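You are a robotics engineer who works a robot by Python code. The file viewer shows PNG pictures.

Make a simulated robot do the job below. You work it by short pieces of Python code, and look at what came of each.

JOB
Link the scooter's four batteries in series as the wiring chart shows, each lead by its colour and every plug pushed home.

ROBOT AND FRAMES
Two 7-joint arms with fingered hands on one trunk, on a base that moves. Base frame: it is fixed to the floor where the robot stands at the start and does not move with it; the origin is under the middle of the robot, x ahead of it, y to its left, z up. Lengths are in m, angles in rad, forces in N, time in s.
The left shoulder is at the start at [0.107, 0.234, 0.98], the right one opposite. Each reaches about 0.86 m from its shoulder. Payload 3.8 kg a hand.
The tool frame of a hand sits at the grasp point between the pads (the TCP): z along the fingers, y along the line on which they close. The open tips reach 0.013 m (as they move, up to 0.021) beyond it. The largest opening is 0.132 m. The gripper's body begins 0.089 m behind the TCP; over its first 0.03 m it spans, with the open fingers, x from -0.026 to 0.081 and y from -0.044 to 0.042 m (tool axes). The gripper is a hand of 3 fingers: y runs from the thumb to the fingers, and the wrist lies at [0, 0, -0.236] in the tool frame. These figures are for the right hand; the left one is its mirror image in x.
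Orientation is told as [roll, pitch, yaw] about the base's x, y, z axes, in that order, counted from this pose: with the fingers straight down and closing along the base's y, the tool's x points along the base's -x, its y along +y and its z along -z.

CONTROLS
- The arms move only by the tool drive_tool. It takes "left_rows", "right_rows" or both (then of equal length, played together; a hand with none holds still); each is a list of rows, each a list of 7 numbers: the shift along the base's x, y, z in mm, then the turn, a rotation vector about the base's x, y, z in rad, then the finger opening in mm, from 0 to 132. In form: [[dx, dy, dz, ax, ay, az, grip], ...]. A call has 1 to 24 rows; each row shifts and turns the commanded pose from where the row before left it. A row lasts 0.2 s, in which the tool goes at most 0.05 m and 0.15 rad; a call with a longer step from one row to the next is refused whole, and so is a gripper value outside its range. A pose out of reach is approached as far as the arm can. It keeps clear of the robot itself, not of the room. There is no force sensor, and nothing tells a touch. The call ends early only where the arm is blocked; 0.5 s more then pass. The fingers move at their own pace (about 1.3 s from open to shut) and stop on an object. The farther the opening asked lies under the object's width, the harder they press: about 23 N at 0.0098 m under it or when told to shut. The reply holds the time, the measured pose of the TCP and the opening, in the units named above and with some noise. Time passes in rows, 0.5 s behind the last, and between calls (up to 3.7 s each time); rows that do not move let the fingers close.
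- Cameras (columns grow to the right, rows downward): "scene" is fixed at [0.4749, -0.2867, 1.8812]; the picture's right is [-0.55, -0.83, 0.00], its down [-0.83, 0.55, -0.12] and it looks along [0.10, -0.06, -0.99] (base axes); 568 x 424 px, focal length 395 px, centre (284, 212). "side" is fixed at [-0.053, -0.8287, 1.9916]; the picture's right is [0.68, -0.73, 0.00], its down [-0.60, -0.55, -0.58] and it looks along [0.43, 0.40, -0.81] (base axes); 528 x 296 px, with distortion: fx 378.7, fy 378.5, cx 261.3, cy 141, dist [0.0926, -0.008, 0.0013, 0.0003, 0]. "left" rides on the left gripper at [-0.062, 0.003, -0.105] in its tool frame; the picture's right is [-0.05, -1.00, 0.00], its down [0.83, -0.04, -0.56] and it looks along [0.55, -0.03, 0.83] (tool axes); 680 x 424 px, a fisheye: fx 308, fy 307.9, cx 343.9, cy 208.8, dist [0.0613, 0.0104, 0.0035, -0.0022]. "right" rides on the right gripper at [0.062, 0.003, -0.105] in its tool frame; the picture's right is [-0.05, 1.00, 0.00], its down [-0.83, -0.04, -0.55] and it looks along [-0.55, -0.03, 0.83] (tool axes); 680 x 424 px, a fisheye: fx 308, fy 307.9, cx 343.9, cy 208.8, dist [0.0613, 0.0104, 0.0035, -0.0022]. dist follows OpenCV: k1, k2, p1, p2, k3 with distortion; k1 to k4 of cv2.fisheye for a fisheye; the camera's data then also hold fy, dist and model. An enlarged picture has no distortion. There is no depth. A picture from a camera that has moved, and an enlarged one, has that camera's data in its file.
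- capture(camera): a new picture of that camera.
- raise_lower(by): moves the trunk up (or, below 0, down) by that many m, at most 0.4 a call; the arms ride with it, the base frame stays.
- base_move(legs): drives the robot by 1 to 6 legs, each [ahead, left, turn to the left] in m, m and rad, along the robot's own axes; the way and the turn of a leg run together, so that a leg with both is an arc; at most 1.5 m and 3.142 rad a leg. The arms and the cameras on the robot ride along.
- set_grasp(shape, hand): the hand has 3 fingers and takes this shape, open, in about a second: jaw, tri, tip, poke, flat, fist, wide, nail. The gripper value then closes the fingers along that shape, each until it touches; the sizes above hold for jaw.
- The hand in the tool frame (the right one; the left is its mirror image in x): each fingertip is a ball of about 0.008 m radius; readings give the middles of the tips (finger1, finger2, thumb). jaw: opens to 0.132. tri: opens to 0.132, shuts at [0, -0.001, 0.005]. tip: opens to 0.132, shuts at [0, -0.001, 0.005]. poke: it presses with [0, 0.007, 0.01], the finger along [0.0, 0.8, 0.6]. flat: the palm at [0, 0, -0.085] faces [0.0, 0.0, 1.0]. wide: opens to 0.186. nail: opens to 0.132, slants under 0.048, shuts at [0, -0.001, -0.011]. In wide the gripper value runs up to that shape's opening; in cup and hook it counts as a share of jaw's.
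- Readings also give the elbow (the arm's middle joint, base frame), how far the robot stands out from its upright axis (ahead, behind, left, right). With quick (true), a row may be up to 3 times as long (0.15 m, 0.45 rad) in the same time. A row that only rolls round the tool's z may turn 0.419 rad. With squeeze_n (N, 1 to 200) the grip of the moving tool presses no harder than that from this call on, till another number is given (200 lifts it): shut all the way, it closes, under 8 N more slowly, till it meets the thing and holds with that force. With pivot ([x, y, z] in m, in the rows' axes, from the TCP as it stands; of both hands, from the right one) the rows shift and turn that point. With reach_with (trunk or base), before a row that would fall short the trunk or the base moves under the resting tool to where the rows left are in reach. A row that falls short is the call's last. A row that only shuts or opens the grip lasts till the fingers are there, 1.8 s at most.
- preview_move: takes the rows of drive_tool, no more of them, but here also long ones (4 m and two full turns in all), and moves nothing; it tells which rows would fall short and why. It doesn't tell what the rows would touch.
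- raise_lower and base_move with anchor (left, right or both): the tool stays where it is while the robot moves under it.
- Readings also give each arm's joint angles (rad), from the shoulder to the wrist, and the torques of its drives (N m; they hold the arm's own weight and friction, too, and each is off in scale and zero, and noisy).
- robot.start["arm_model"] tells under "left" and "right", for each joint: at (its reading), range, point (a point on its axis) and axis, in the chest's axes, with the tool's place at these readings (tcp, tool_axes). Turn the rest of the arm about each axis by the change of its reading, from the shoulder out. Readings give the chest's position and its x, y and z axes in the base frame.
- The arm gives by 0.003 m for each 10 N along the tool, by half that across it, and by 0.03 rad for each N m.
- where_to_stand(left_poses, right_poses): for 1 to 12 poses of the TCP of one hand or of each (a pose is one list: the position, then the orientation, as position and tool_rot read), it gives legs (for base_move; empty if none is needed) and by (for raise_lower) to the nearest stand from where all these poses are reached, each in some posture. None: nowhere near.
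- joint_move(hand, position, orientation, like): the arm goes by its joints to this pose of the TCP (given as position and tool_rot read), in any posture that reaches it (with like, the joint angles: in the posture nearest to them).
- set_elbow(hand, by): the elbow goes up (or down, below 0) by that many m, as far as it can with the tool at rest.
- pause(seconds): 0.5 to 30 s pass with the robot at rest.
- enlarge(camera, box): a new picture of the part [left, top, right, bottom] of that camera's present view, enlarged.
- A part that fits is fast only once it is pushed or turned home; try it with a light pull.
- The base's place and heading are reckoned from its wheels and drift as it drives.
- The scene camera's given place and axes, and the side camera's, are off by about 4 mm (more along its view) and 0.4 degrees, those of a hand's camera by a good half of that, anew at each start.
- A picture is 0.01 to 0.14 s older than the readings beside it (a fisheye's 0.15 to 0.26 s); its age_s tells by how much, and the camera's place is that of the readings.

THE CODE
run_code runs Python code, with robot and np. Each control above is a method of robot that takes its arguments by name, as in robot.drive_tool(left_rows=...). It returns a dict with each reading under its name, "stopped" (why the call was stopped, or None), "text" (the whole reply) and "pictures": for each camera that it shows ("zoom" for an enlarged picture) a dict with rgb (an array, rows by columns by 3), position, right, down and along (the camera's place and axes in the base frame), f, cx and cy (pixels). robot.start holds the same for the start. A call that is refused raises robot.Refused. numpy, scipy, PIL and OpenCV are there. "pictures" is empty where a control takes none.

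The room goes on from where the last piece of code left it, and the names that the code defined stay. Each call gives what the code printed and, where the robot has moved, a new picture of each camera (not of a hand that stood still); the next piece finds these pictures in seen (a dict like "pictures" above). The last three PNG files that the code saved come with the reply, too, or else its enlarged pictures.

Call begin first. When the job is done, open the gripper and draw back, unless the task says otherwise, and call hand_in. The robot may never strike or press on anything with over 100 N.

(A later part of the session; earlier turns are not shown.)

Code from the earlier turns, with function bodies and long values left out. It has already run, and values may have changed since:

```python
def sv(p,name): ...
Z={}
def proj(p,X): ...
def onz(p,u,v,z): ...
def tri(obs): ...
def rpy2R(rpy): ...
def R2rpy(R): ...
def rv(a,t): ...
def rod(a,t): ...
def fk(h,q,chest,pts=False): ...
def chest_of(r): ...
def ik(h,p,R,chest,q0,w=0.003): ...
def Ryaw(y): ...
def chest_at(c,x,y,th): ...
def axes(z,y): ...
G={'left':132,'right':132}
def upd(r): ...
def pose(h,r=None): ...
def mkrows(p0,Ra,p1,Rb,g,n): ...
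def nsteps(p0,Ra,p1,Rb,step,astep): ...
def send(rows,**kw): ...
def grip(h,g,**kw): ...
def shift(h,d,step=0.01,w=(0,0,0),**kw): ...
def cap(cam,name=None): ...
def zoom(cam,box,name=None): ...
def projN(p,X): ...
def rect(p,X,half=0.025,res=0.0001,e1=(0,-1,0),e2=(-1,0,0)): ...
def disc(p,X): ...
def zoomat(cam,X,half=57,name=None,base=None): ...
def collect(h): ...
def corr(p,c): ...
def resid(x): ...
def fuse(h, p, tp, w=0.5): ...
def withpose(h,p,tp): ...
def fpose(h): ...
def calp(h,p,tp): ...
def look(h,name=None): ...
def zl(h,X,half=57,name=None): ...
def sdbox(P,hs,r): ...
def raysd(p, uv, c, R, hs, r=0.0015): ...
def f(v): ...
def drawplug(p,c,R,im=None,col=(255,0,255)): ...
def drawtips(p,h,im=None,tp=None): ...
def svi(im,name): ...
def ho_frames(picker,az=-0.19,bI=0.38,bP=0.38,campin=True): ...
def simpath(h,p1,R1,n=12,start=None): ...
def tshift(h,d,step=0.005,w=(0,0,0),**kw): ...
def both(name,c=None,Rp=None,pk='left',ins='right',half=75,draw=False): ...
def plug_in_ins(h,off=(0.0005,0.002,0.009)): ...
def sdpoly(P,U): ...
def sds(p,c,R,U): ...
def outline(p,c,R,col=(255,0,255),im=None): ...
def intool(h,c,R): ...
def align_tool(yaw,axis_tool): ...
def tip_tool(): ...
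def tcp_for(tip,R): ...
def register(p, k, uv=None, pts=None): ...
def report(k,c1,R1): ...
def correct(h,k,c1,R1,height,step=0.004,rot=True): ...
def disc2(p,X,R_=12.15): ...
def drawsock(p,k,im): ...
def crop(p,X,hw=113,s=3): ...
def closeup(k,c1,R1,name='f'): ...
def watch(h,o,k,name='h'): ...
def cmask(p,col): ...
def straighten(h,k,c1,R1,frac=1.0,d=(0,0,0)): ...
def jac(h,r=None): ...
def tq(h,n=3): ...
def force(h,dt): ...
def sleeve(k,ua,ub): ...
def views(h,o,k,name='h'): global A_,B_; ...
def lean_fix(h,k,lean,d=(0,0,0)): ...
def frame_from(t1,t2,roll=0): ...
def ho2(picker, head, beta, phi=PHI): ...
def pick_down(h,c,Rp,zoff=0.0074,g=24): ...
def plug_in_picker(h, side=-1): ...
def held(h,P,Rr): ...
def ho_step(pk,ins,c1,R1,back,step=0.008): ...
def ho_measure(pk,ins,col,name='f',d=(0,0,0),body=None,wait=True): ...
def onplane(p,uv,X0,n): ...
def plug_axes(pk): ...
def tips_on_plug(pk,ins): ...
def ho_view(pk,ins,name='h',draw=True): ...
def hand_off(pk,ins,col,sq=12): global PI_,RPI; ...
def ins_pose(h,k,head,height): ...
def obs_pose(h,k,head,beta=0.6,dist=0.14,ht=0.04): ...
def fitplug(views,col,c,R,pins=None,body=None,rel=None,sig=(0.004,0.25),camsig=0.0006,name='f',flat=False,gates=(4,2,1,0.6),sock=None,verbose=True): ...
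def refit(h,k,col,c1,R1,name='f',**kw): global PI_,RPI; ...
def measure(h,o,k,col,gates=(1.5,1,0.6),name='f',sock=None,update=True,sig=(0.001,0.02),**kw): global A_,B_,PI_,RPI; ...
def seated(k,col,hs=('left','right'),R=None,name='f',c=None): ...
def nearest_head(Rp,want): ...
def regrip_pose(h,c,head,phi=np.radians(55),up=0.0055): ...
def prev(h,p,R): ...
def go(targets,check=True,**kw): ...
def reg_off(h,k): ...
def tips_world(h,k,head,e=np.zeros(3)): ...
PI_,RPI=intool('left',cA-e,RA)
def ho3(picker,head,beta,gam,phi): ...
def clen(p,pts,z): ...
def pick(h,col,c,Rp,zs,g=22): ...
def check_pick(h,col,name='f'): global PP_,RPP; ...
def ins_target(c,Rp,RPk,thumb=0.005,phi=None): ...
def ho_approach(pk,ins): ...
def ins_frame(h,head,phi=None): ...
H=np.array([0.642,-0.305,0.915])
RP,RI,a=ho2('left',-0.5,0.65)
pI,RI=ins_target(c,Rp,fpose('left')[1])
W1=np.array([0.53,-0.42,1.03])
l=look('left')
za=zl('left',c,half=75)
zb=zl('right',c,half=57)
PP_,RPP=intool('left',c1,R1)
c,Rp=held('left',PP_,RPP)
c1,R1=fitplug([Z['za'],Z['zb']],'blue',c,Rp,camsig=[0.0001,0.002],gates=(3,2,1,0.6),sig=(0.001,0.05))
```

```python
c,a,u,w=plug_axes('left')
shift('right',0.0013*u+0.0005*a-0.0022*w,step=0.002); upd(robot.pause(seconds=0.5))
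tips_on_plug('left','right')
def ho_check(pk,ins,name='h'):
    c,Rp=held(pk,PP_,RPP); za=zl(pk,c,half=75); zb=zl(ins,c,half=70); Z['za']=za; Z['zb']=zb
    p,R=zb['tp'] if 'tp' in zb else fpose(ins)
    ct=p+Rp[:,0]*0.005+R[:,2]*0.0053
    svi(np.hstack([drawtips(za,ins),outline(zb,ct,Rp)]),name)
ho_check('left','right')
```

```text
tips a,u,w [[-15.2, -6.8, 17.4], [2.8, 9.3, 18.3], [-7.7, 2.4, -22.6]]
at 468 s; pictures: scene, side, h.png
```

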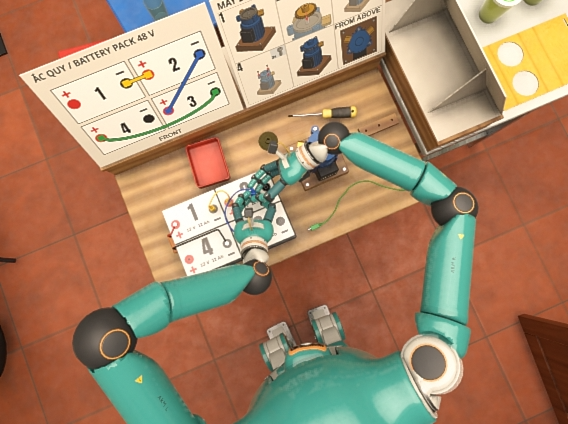

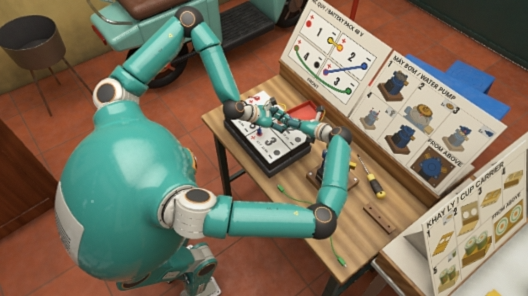

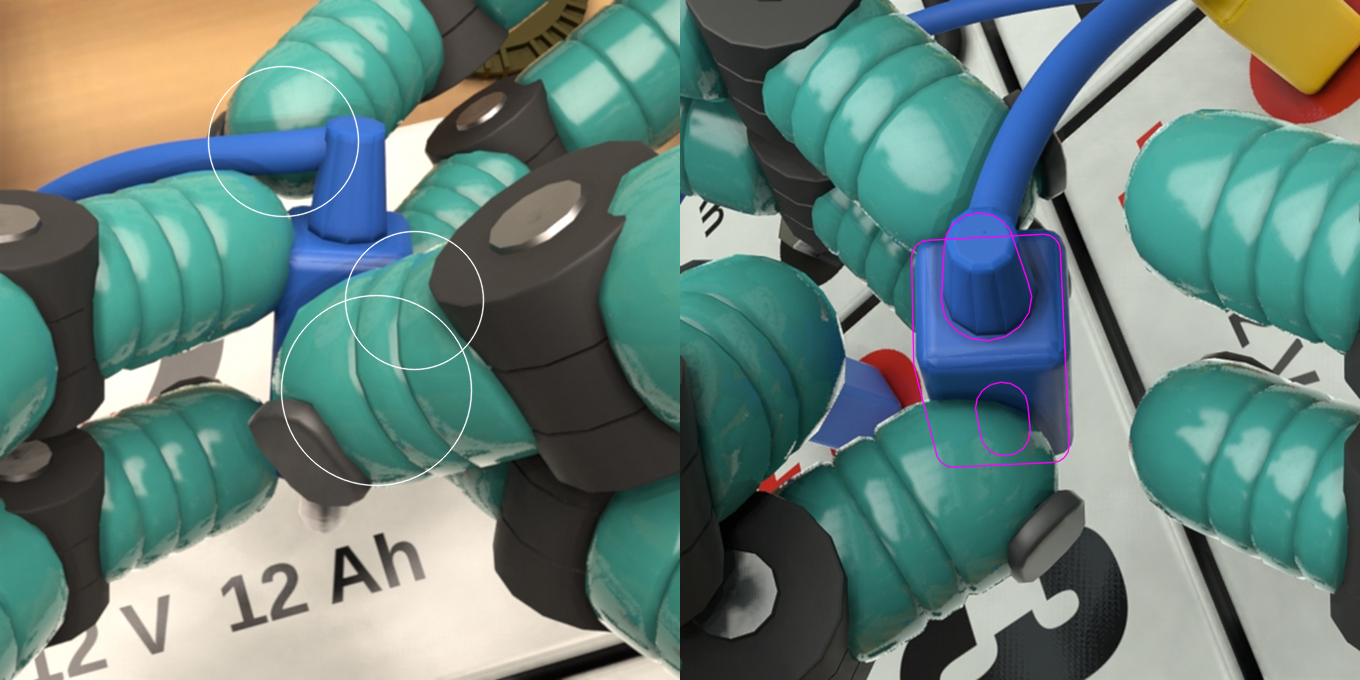

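```python
r=grip('right',0,squeeze_n=6); r=upd(robot.pause(seconds=0.5)); print(r['right_opening'],r['right_fingertips'],r['left_opening'],r['left_fingertips'])
tips_on_plug('left','right'); ho_check('left','right')
```

```text
0.0069 [[0.0118, 0.0121, 0.0057], [-0.0116, 0.013, 0.0052], [-0.0004, -0.0133, 0.0043]] 0.0107 [[-0.0114, 0.012, 0.0048], [0.0119, 0.0118, 0.0049], [0.0003, -0.0148, 0.0042]]
tips a,u,w [[-15.5, -6.2, 10.2], [2.7, 8.6, 10.9], [-6.9, 2.4, -15.3]]
at 470 s; pictures: scene, right, side, h.png
```

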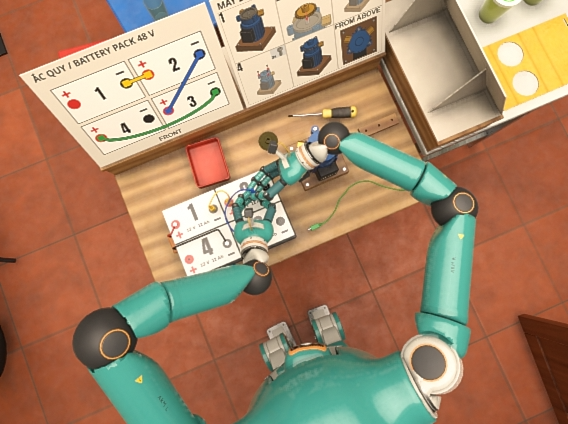

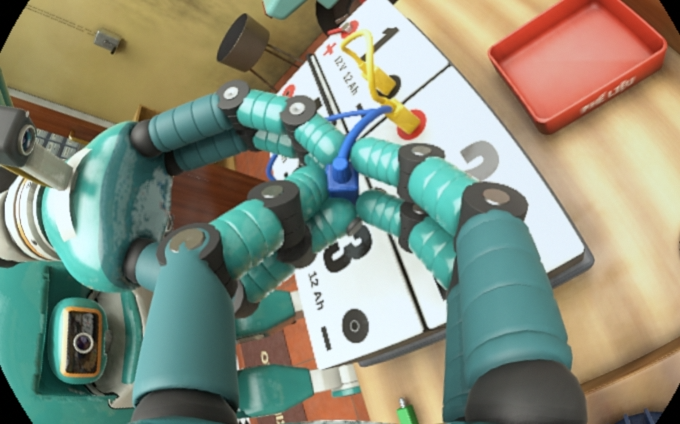

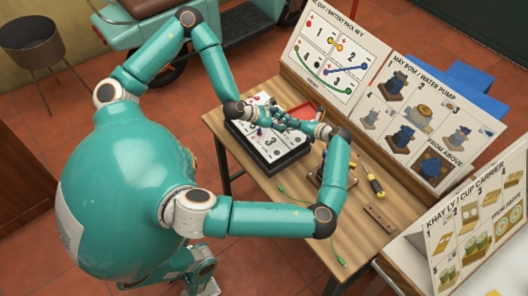

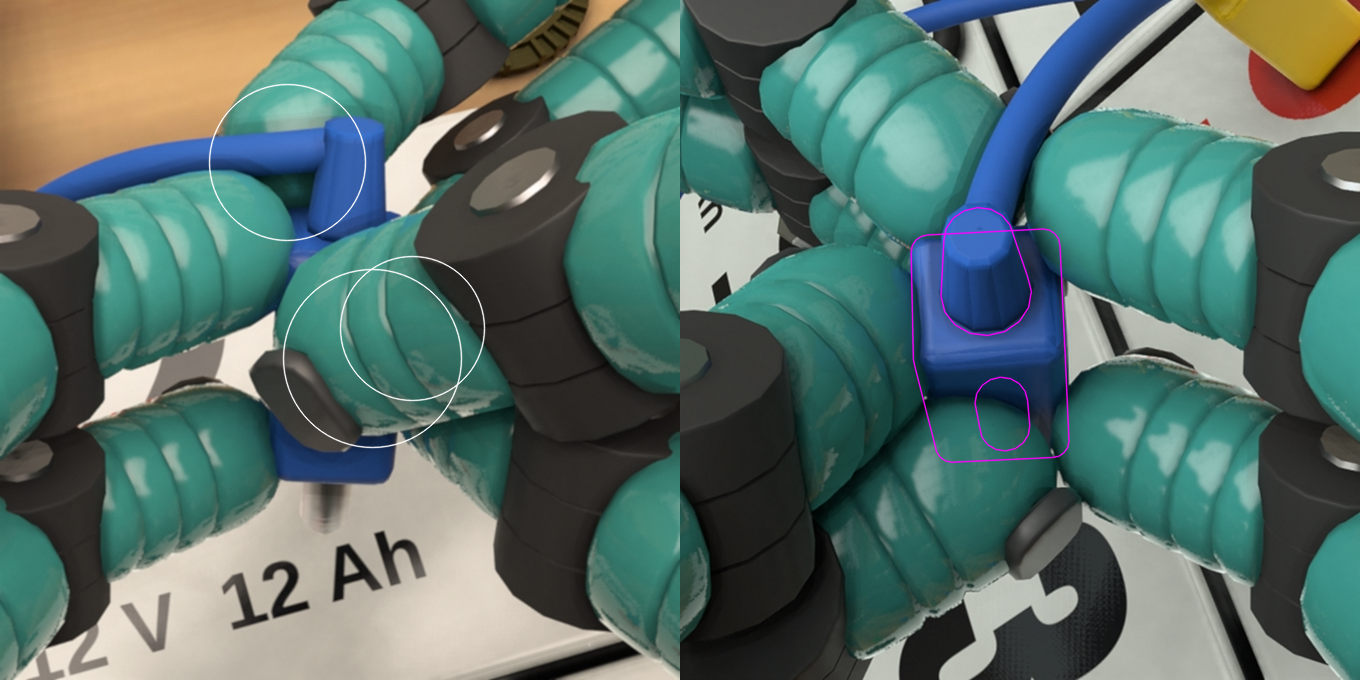

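```python
hand_off('left','right','blue',sq=11)
c=zoomat('scene',[0.62,-0.28,0.85],half=80); sv(c,'c.png')
```

```text
0.0066 [[0.0122, 0.0113, 0.0055], [-0.0119, 0.0116, 0.0058], [-0.0004, -0.0133, 0.0043]]
0.0053 [[0.0122, 0.0113, 0.0055], [-0.0121, 0.0087, 0.0039], [0.0003, -0.0101, 0.0035]]
0.0053 [[0.0122, 0.0113, 0.0055], [-0.0121, 0.0087, 0.0039], [0.0003, -0.0101, 0.0035]]
fit pts [141, 37] cost 17.3 sd mm [0.26 0.58 0.54] rad [0.013 0.009 0.004] cam shift [ 1.  -0.4  0.  -0.  -0.   0. ]
before [-4.2056  1.9481 10.3653] [-0.7883  0.0072  0.6152]
after [-3.9809  1.7855 12.2189] [-0.7359 -0.0042  0.6771]
at 475 s; pictures: scene, left, side, f.png, c.png
```

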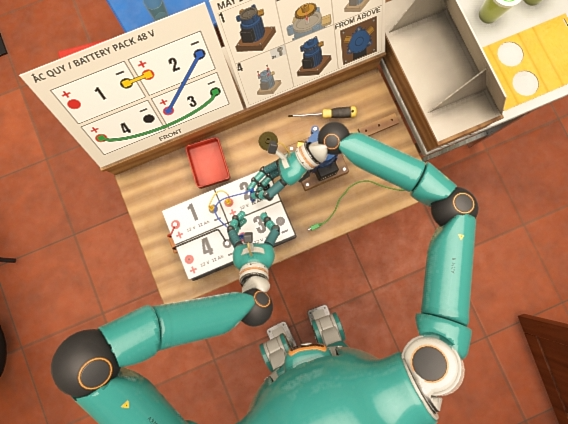

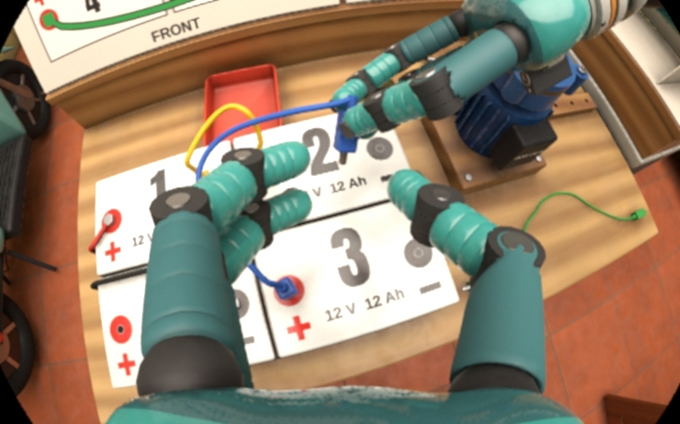

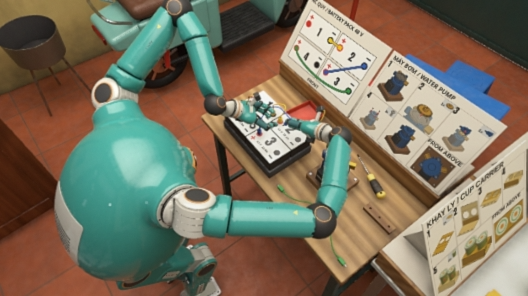

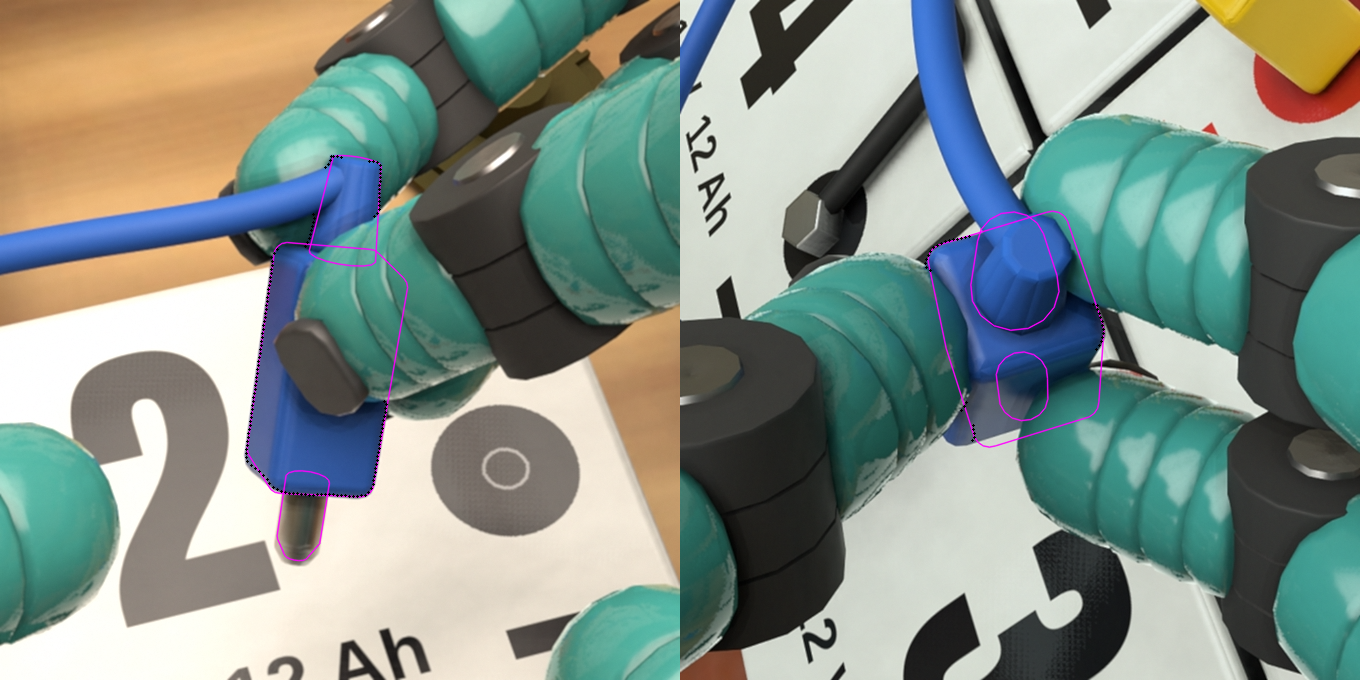

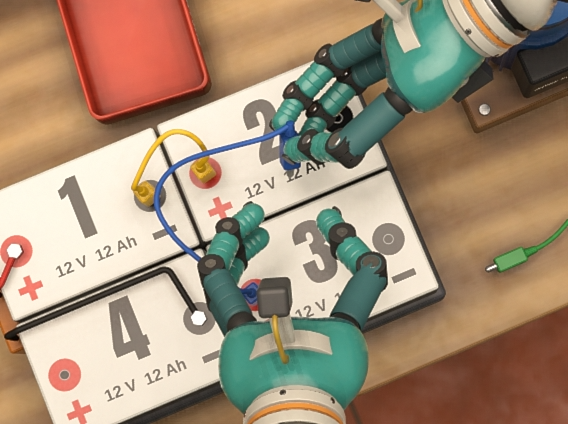

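```python
c,Rp=held('right',PI_,RPI); za,zb=Z['za'],Z['zb']
Rg=rv(Rp[:,2],0.0)@Rp
best=[]
for d in (-0.15,0.15):
  p,R=fpose('right'); yv=R[:,1]; w=np.cross(Rp[:,0],yv); Rg=rv(w,d)@Rp
  c1,R1=fitplug([za,zb],'blue',c,Rg,camsig=[0.002,0.0001],gates=(2.5,1.5,1,0.6),sig=(0.003,0.3),body={1:[(266,440),(280,444),(320,436),(249,262),(423,325)]},pins={0:[(296,564),(279,540),(322,535)]},name='f%d'%(d>0))
  print(intool('right',c1,R1))
  best.append((c1,R1))
```

```text
fit pts [153, 53] cost 27.7 sd mm [0.22 0.37 0.39] rad [0.01  0.006 0.003] cam shift [-0.9  1.1  1.5  0.  -0.  -0. ]
(array([-0.0044,  0.0004,  0.013 ]), array([[-0.7288, -0.6801, -0.079 ],
       [-0.1421,  0.2632, -0.9542],
       [ 0.6698, -0.6842, -0.2885]]))
fit pts [80, 28] cost 207.2 sd mm [0.34 0.51 0.53] rad [0.024 0.014 0.006] cam shift [ 2.3 -0.8 -3.1  0.  -0.   0. ]
(array([-0.0101, -0.0006,  0.0184]), array([[-0.6243, -0.5623, -0.5423],
       [ 0.5637,  0.1563, -0.811 ],
       [ 0.5408, -0.812 ,  0.2194]]))
at 475 s; pictures: f0.png, f1.png
```

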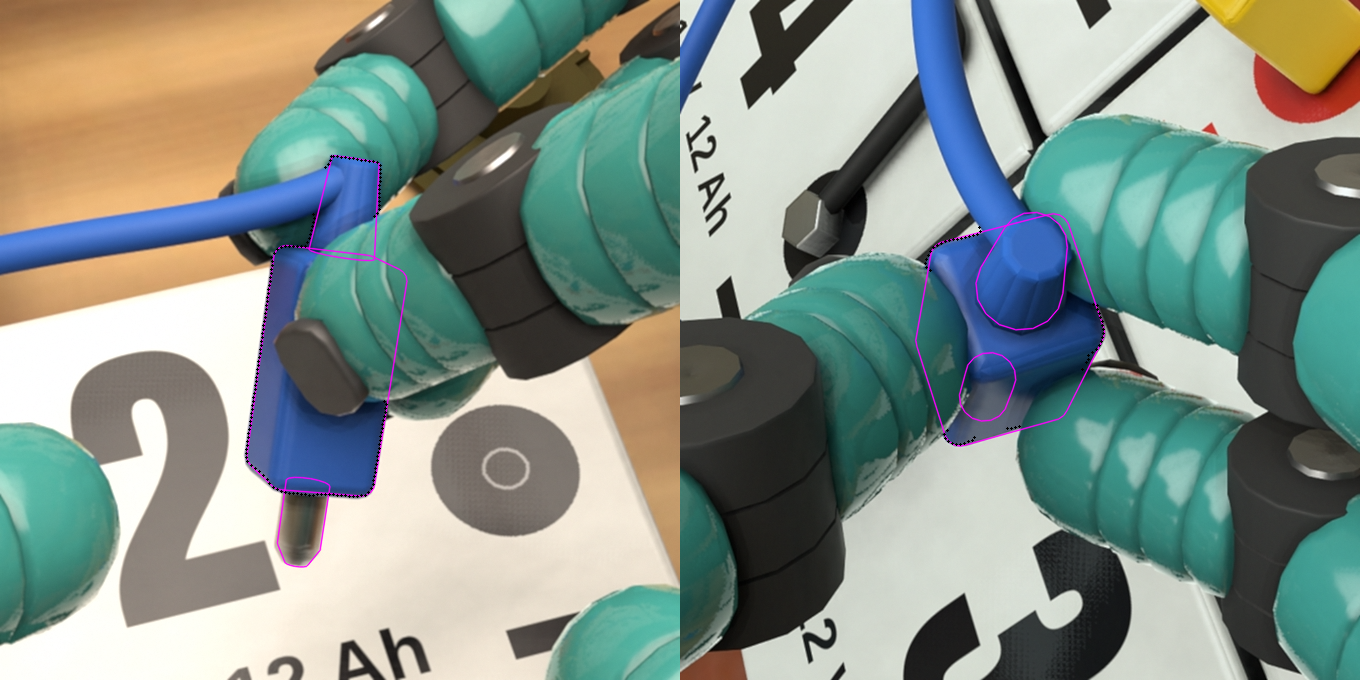

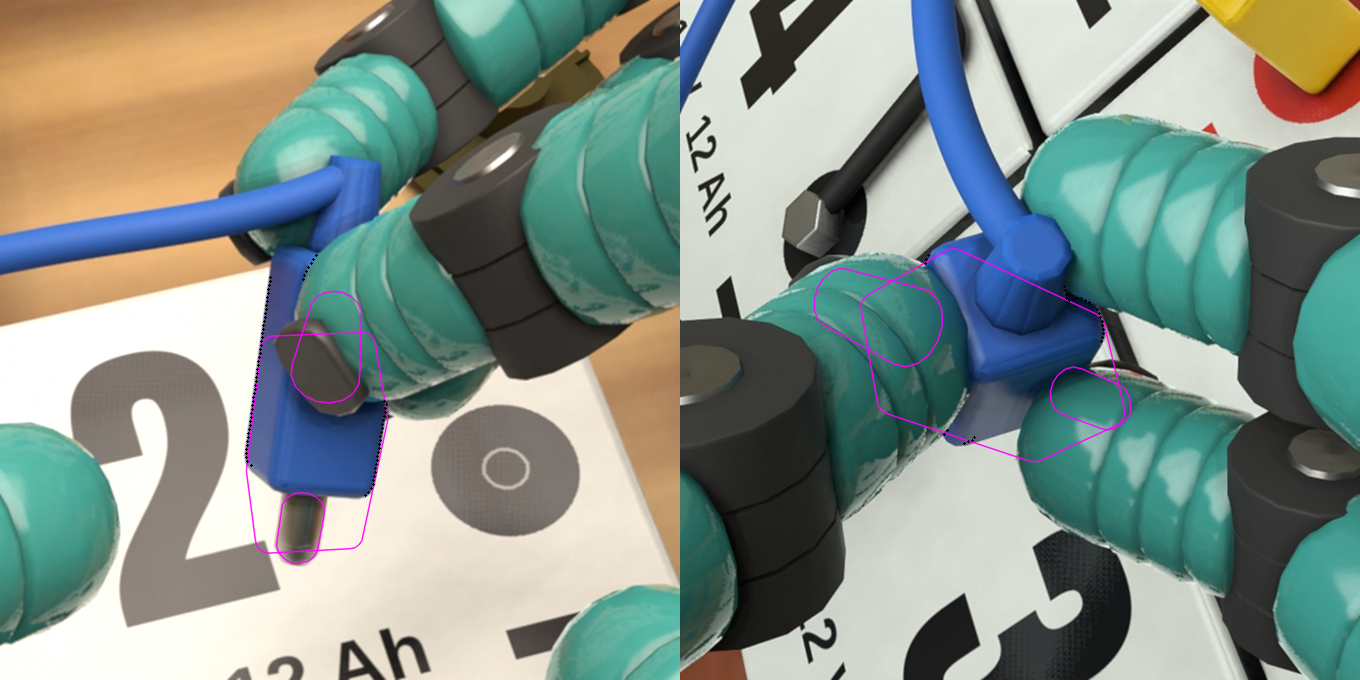

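```python
c1,R1=best[0]; PI_,RPI=intool('right',c1,R1)
for hd in (0.9,1.0,1.1,1.25):
    pt,Rt=ins_pose('right','2-',hd,0.012); print(hd,pt,Rt[:,2],prev('right',pt,Rt))
for hd,be,di,ht in ((-0.5,0.65,0.13,0.07),(-0.7,0.6,0.14,0.07),(-0.5,0.5,0.13,0.06),(-0.9,0.5,0.13,0.08)):
    po,Ro=obs_pose('left','2-',hd,be,di,ht); print(hd,be,po,prev('left',po,Ro))
l=look('left'); sv(l,'l.png'); cz=zoomat('scene',[0.63,-0.48,0.98],half=50); sv(cz,'c.png'); sz=zoomat('side',[0.63,-0.48,0.98],half=50); sv(sz,'s.png')
print(fpose('left')[0])
```

```text
0.9 [ 0.6509 -0.3542  0.8863] [ 0.5301  0.52   -0.6698] every row is in reach
1.0 [ 0.6513 -0.3547  0.8863] [ 0.4755  0.5704 -0.6698] every row is in reach
1.1 [ 0.6518 -0.3552  0.8863] [ 0.4162  0.615  -0.6698] every row is in reach
1.25 [ 0.6526 -0.3559  0.8863] [ 0.3196  0.6703 -0.6698] every row is in reach
-0.5 0.65 [ 0.5425 -0.2879  0.9096] every row is in reach
-0.7 0.6 [ 0.5495 -0.2601  0.9096] every row is in reach
-0.5 0.5 [ 0.5425 -0.2879  0.8996] every row is in reach
-0.9 0.5 [ 0.5758 -0.2484  0.9196] every row is in reach
[ 0.5891 -0.276   0.9627]
at 475 s; pictures: scene, side, l.png, c.png, s.png
```

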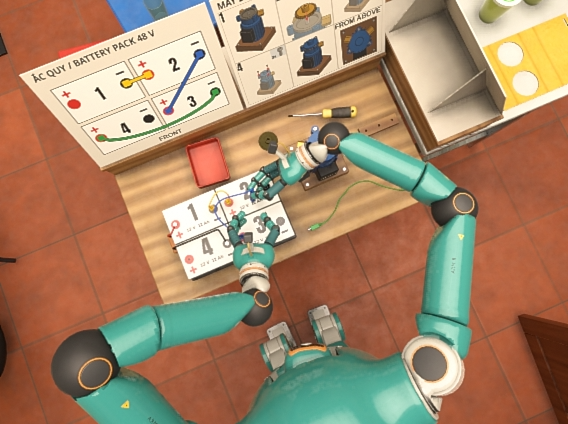

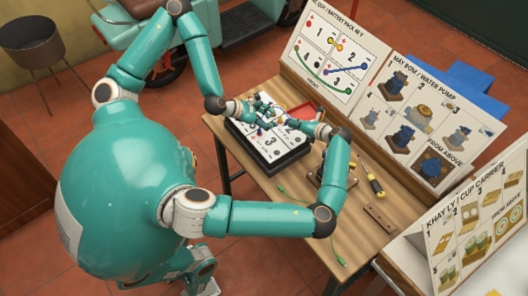

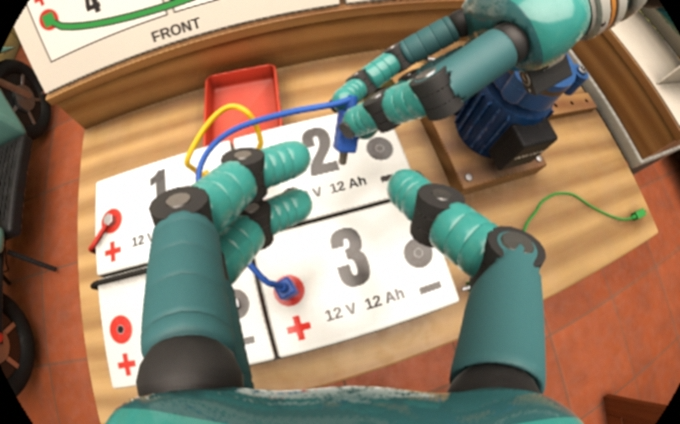

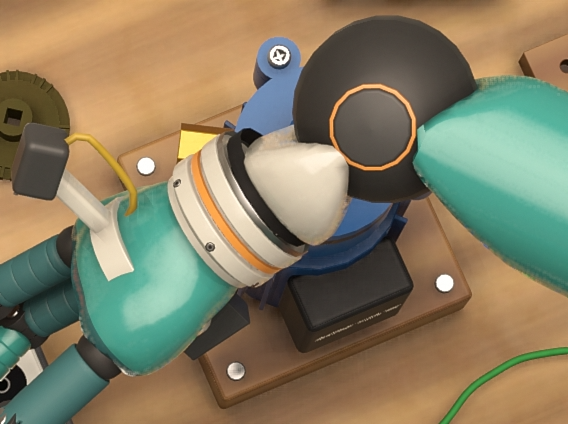

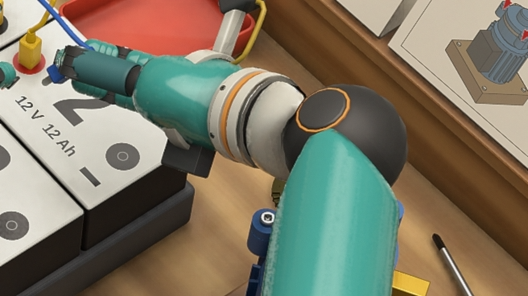

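```python
p,R=fpose('right')
for a_,b_ in (((191,359),(163,166)),((249,322),(207,177))):
    X,e=tri([(cz,*a_),(sz,*b_)]); print(X,e,R.T@(X-p))
BOX=np.array([[x,y,z] for x in (-0.07,-0.04) for y in (-0.02,0.02) for z in (-0.135,-0.10)])
for hd in (0.9,1.0,1.1):
    pt,Rt=ins_pose('right','2-',hd,-0.015); B=pt+BOX@Rt.T; print(hd,B.min(0),B.max(0),np.linalg.norm(B-[0.6404,-0.4807,0.905],axis=1).min())
```

```text
[ 0.6086 -0.421   0.925 ] [0.0005639319059785177, 0.0005639319059782471] [-0.0562  0.0167 -0.0953]
[ 0.6087 -0.451   0.9403] [0.003999899747070912, 0.0039998997470710755] [-0.0551  0.0188 -0.1289]
0.9 [ 0.5403 -0.4784  0.8724] [ 0.6    -0.4178  0.9234] 0.05596542460995311
1.0 [ 0.5512 -0.4863  0.8724] [ 0.6095 -0.4263  0.9234] 0.045664197430616074
1.1 [ 0.5632 -0.4928  0.8724] [ 0.6194 -0.4339  0.9234] 0.03615215087652053
at 475 s; pictures: none, as the robot has not moved
```

```python
HD=1.0
pt,Rt=ins_pose('right','2-',HD,0.035)
go({'right':(pt,Rt)},step=0.008,astep=0.06)
po,Ro=obs_pose('left','2-',-0.5,0.6,0.13,0.07)
go({'left':(po+[0,0,0.04],Ro)},step=0.015); go({'left':(po,Ro)},step=0.01)
pt,Rt=ins_pose('right','2-',HD,0.012)
go({'right':(pt,Rt)},step=0.006)
c1,R1=measure('right','left','2-','blue',gates=(2.5,1.5,1,0.6),sig=(0.002,0.05))
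tips_world('right','2-',HD)
```

```text
disc n 169 of 180 res 0.04
  reg 2- [-0.17  0.03 -0.16]
  disc n 45 of 46 res 0.03
  reg 2- [0.59 0.21 0.17]
fit pts [92, 43] cost 15.0 sd mm [0.32 0.23 0.42] rad [0.014 0.015 0.005] cam shift [ 0.   0.2 -0.1 -0.  -0.1  0.1]
tip-socket mm [-2.42  0.65 12.01] axis [-0.024  0.01  -1.   ] tilt deg 1.5
in hand [-4.6  0.3 12.8] [-0.726 -0.167  0.667] 0.0053 tq [16.58, 8.02, 7.55, 0.51, 0.06, 0.57, 0.06] tcp [ 0.6491 -0.3542  0.8862]
[[0.0122, 0.0113, 0.0055], [-0.0121, 0.0087, 0.0039], [0.0003, -0.0101, 0.0035]]
tips (height, along, left) mm [[53.3, 5.0, -6.2], [36.4, -12.7, -6.1], [43.0, -4.7, 13.9]]
at 482 s; pictures: scene, right, left, side, f.png
```

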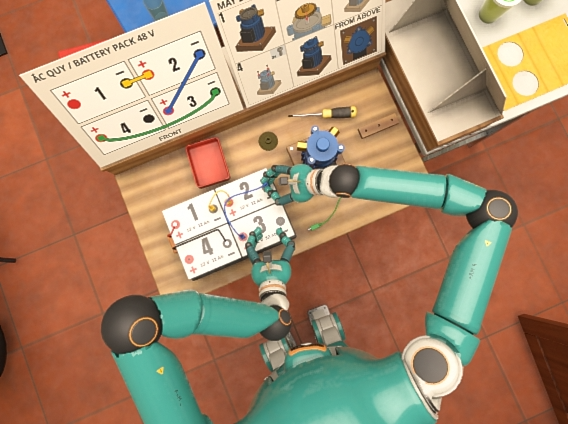

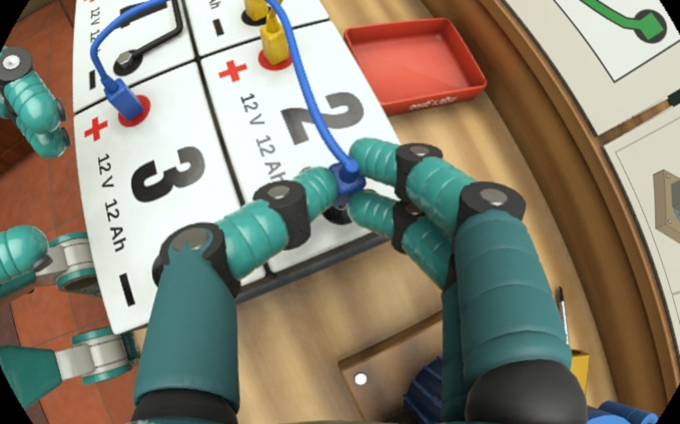

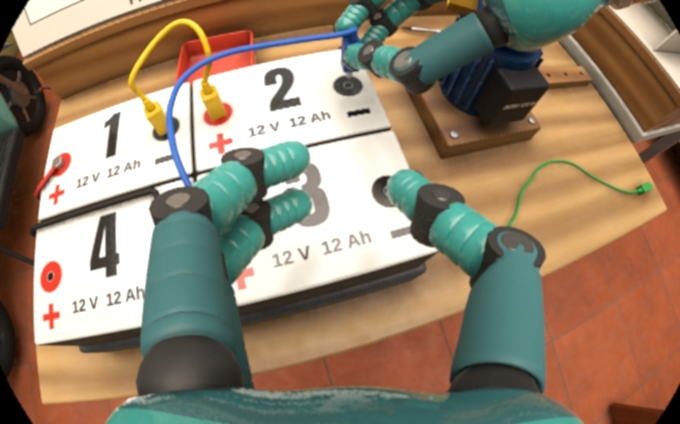

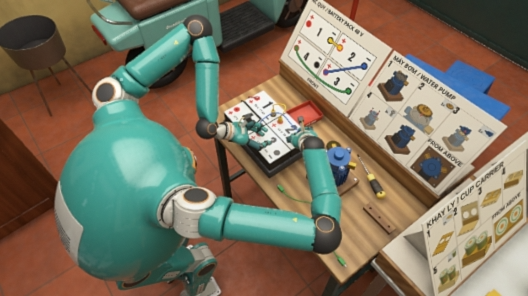

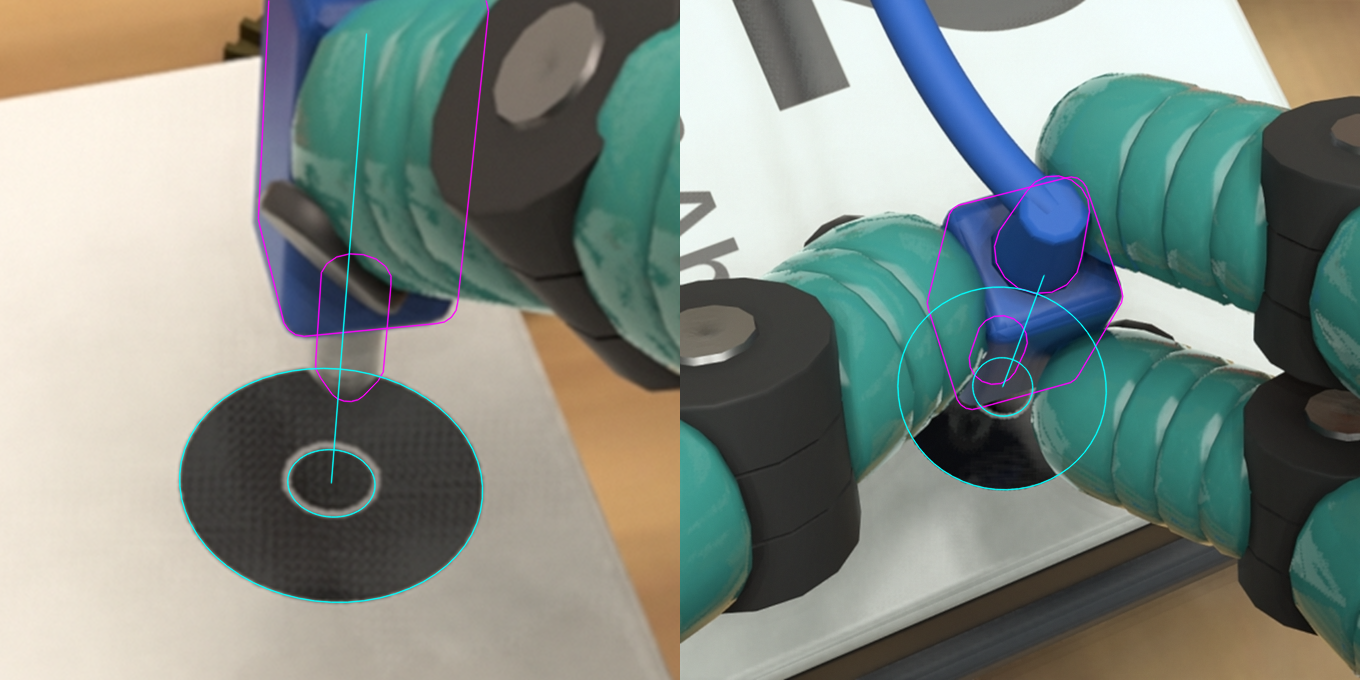

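```python
c1,R1=refit('right','2-','blue',c1,R1,pins={0:[(309,345),(308,364),(379,345),(377,362)]},name='f0')
correct('right','2-',c1,R1,0.003,step=0.003)
c1,R1=measure('right','left','2-','blue',gates=(1.5,1,0.6),sig=(0.002,0.03))
tips_world('right','2-',HD)
```

```text
fit pts [90, 42] cost 20.2 sd mm [0.22 0.16 0.3 ] rad [0.016 0.011 0.003] cam shift [ 0.   0.1 -0.  -0.  -0.1  0. ]
tip-socket mm [-1.89  1.04 11.93] axis [-0.009  0.021 -1.   ] tilt deg 1.3
in hand [-4.5  0.4 13.1] [-0.714 -0.16   0.681]
  disc n 148 of 148 res 0.03
  reg 2- [-0.19  0.   -0.16]
  disc n 41 of 43 res 0.03
  reg 2- [0.36 0.22 0.12]
fit pts [72, 52] cost 11.7 sd mm [0.31 0.23 0.41] rad [0.014 0.013 0.005] cam shift [ 0.1  0.1 -0.  -0.1 -0.1  0.1]
tip-socket mm [-0.22  0.23  3.  ] axis [-0.028  0.006 -1.   ] tilt deg 1.6
in hand [-4.7  0.1 13.2] [-0.72  -0.186  0.668] 0.0053 tq [16.31, 7.8, 7.53, 0.39, 0.01, 0.57, 0.04] tcp [ 0.6515 -0.3546  0.8776]
[[0.0122, 0.0113, 0.0055], [-0.0121, 0.0087, 0.0039], [0.0003, -0.0101, 0.0035]]
tips (height, along, left) mm [[44.8, 6.1, -8.3], [28.0, -11.8, -8.5], [34.2, -3.7, 11.6]]
at 484 s; pictures: scene, right, side, f0.png, f.png
```

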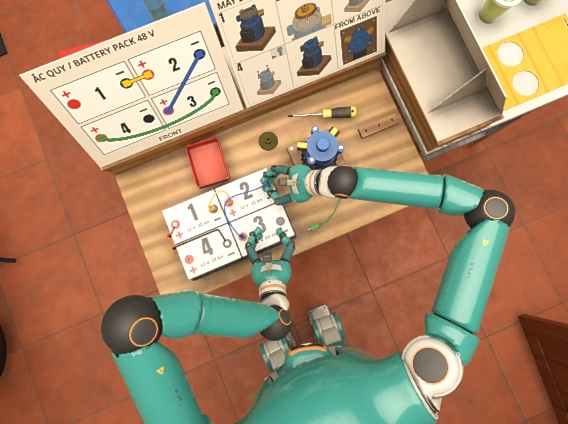

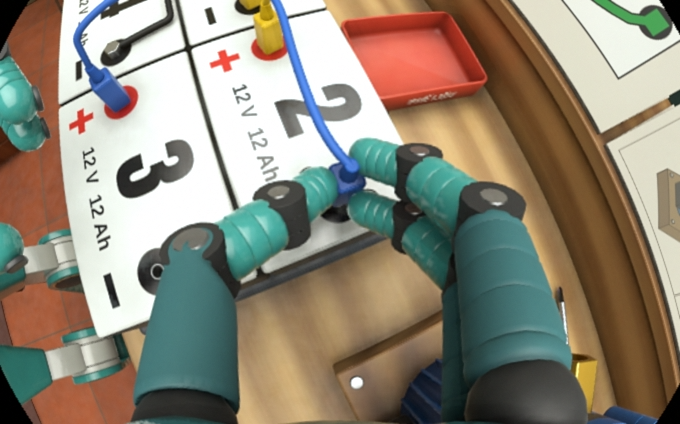

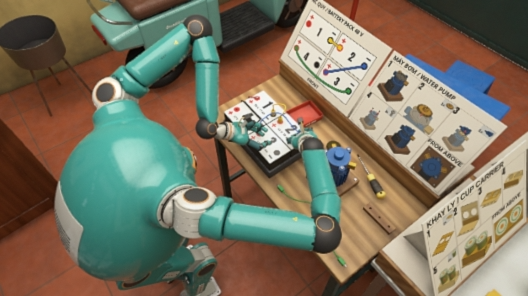

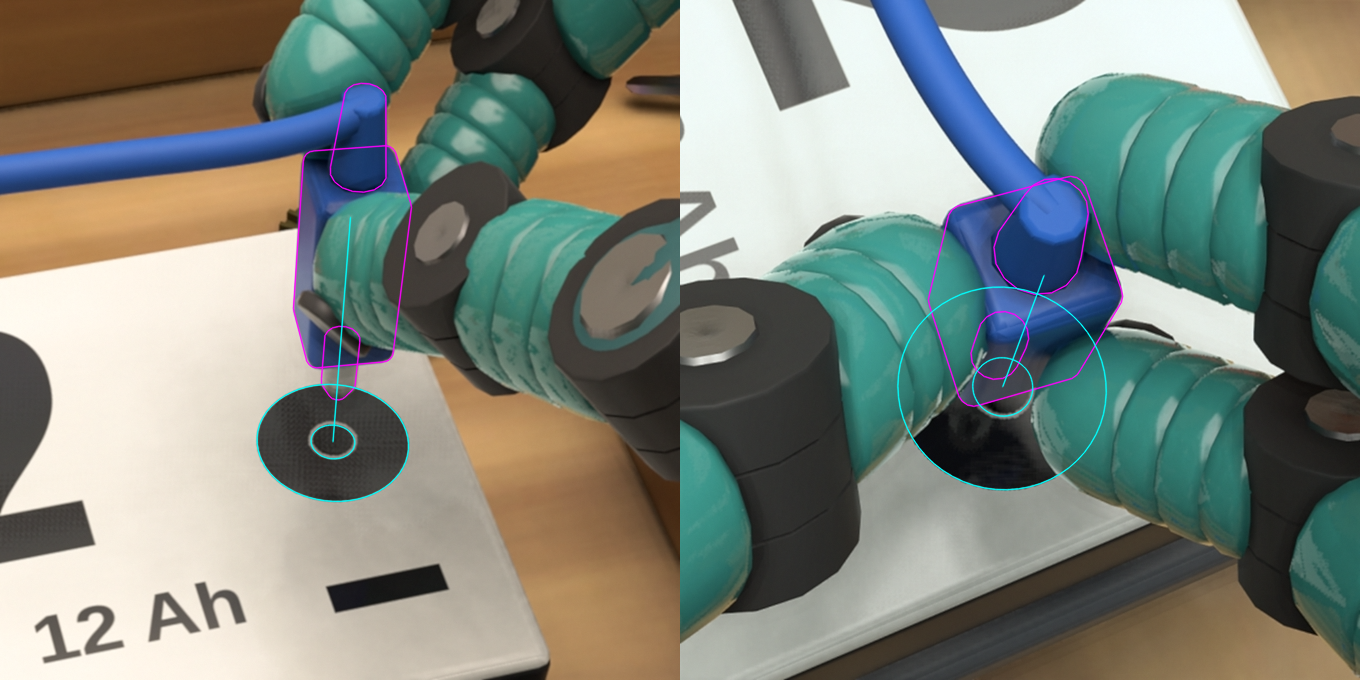

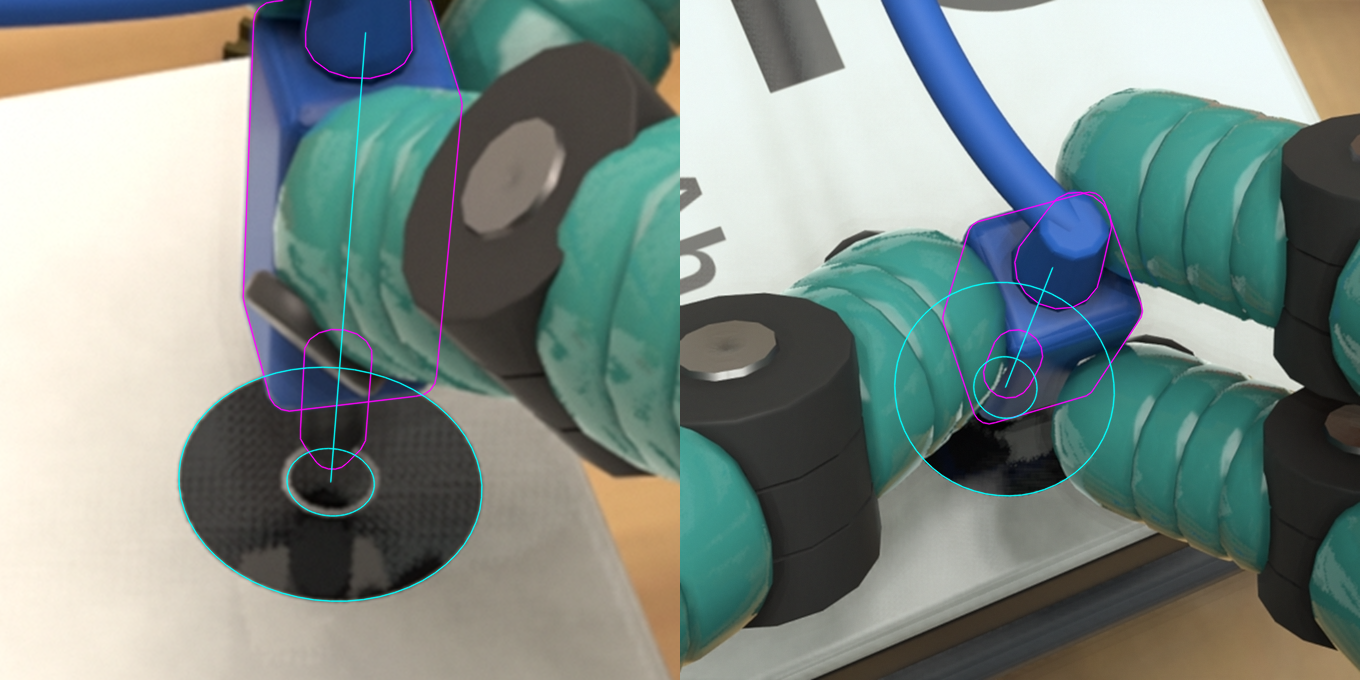

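```python
lean_fix('right','2-',(0.014,0.0),d=(0.0002,-0.0003,0))
shift('right',[0,0,-0.007],step=0.002)
c1,R1=measure('right','left','2-','blue',gates=(1.5,1,0.6),sig=(0.002,0.03))
tips_world('right','2-',HD)
```

```text
disc n 128 of 131 res 0.05
  reg 2- [-0.06  0.25 -0.18]
  disc n 35 of 35 res 0.04
  reg 2- [ 0.07 -0.97 -0.16]
fit pts [79, 55] cost 15.8 sd mm [0.33 0.23 0.43] rad [0.013 0.015 0.004] cam shift [ 0.1  0.1 -0.  -0.1 -0.1  0. ]
tip-socket mm [-0.75  0.08 -2.35] axis [-0.05   0.033 -0.998] tilt deg 3.4
in hand [-4.4 -0.2 12.5] [-0.715 -0.226  0.662] 0.0054 tq [14.27, 7.7, 6.3, 0.46, -0.12, 0.11, 0.07] tcp [ 0.6522 -0.3542  0.8718]
[[0.0122, 0.0113, 0.0055], [-0.0121, 0.0087, 0.0039], [0.0003, -0.0101, 0.0035]]
tips (height, along, left) mm [[39.2, 6.7, -8.6], [22.2, -11.0, -9.0], [28.3, -3.0, 11.2]]
at 486 s; pictures: scene, right, side, f.png
```

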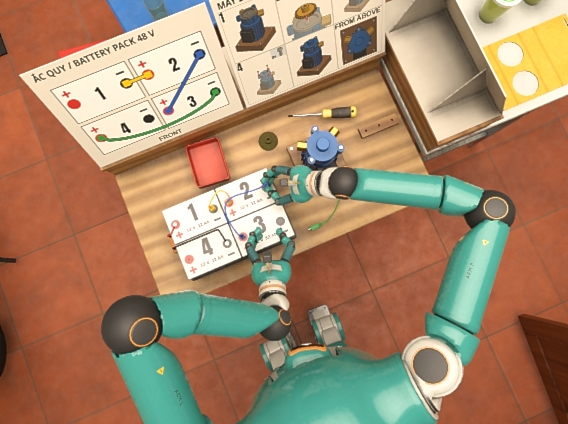

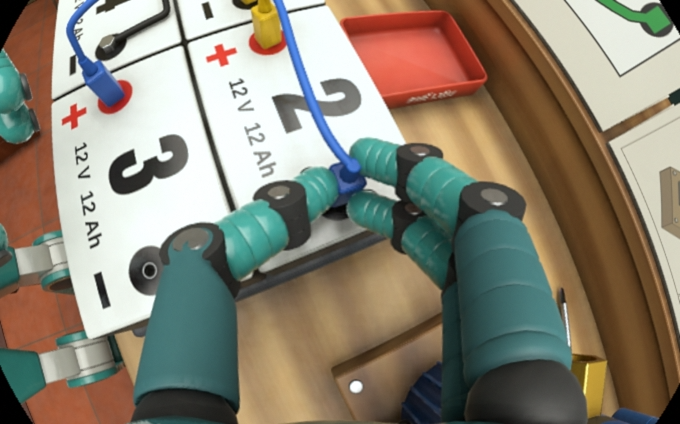

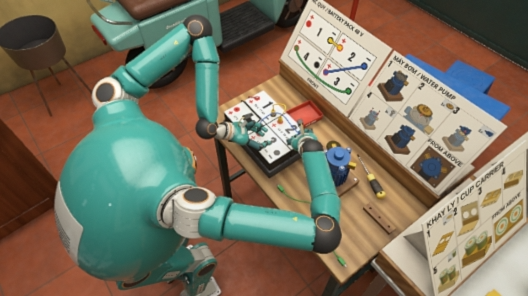

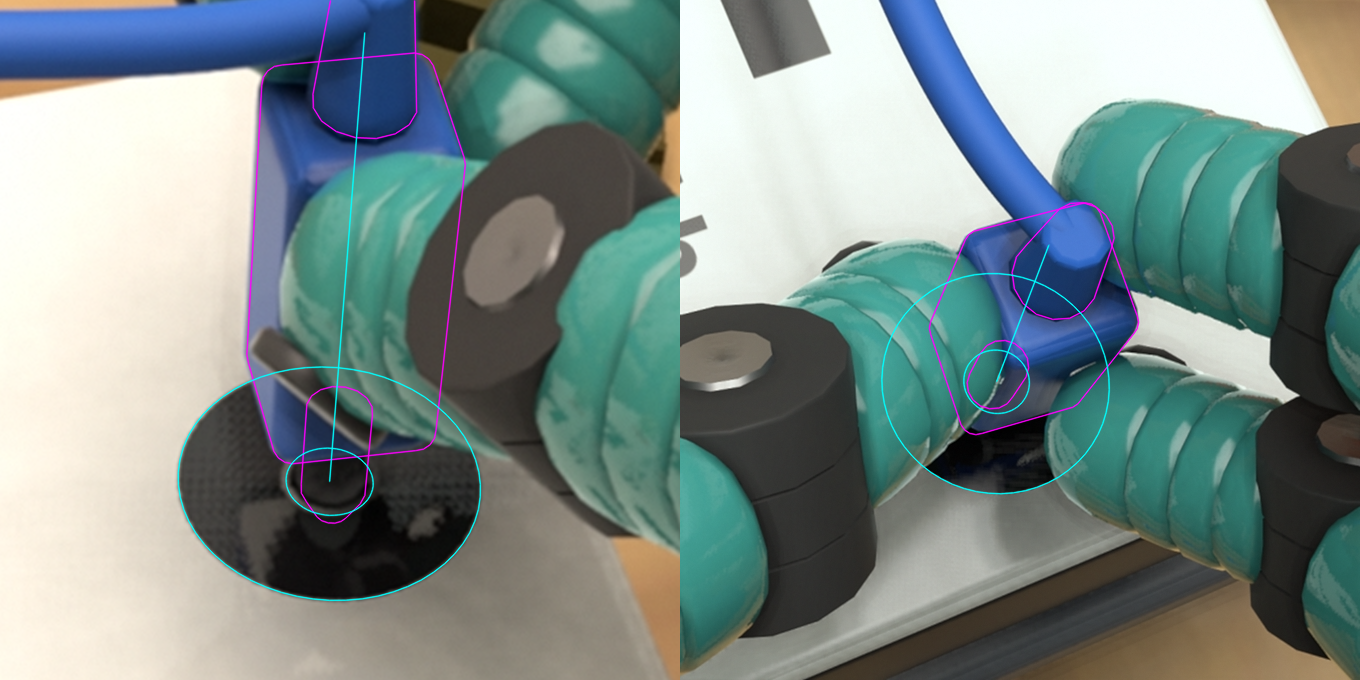

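```python
lean_fix('right','2-',(-R1[0,0],-R1[1,0]))
shift('right',[0,0,-0.003],step=0.0015)
c1,R1=measure('right','left','2-','blue',gates=(1.5,1,0.6),sig=(0.002,0.05),sock='2-')
tips_world('right','2-',HD)
```

```text
disc n 103 of 106 res 0.04
  reg 2- [-0.19  0.25 -0.29]
  disc n 33 of 34 res 0.04
  reg 2- [0.23 0.43 0.13]
fit pts [70, 58] cost 9.8 sd mm [0.22 0.17 0.39] rad [0.013 0.011 0.004] cam shift [ 0.2  0.2  0.  -0.  -0.1 -0. ]
tip-socket mm [-0.02 -0.11 -4.09] axis [ 0.027 -0.003 -1.   ] tilt deg 1.5
in hand [-4.6  0.1 12.9] [-0.713 -0.21   0.67 ] 0.0054 tq [13.04, 6.95, 4.54, 0.44, -0.04, -0.18, 0.07] tcp [ 0.6498 -0.3546  0.8699]
[[0.0122, 0.0113, 0.0055], [-0.0121, 0.0087, 0.0039], [0.0003, -0.0101, 0.0035]]
tips (height, along, left) mm [[38.1, 5.1, -6.3], [21.1, -12.5, -7.8], [25.9, -4.6, 12.7]]
at 488 s; pictures: scene, right, side, f.png
```

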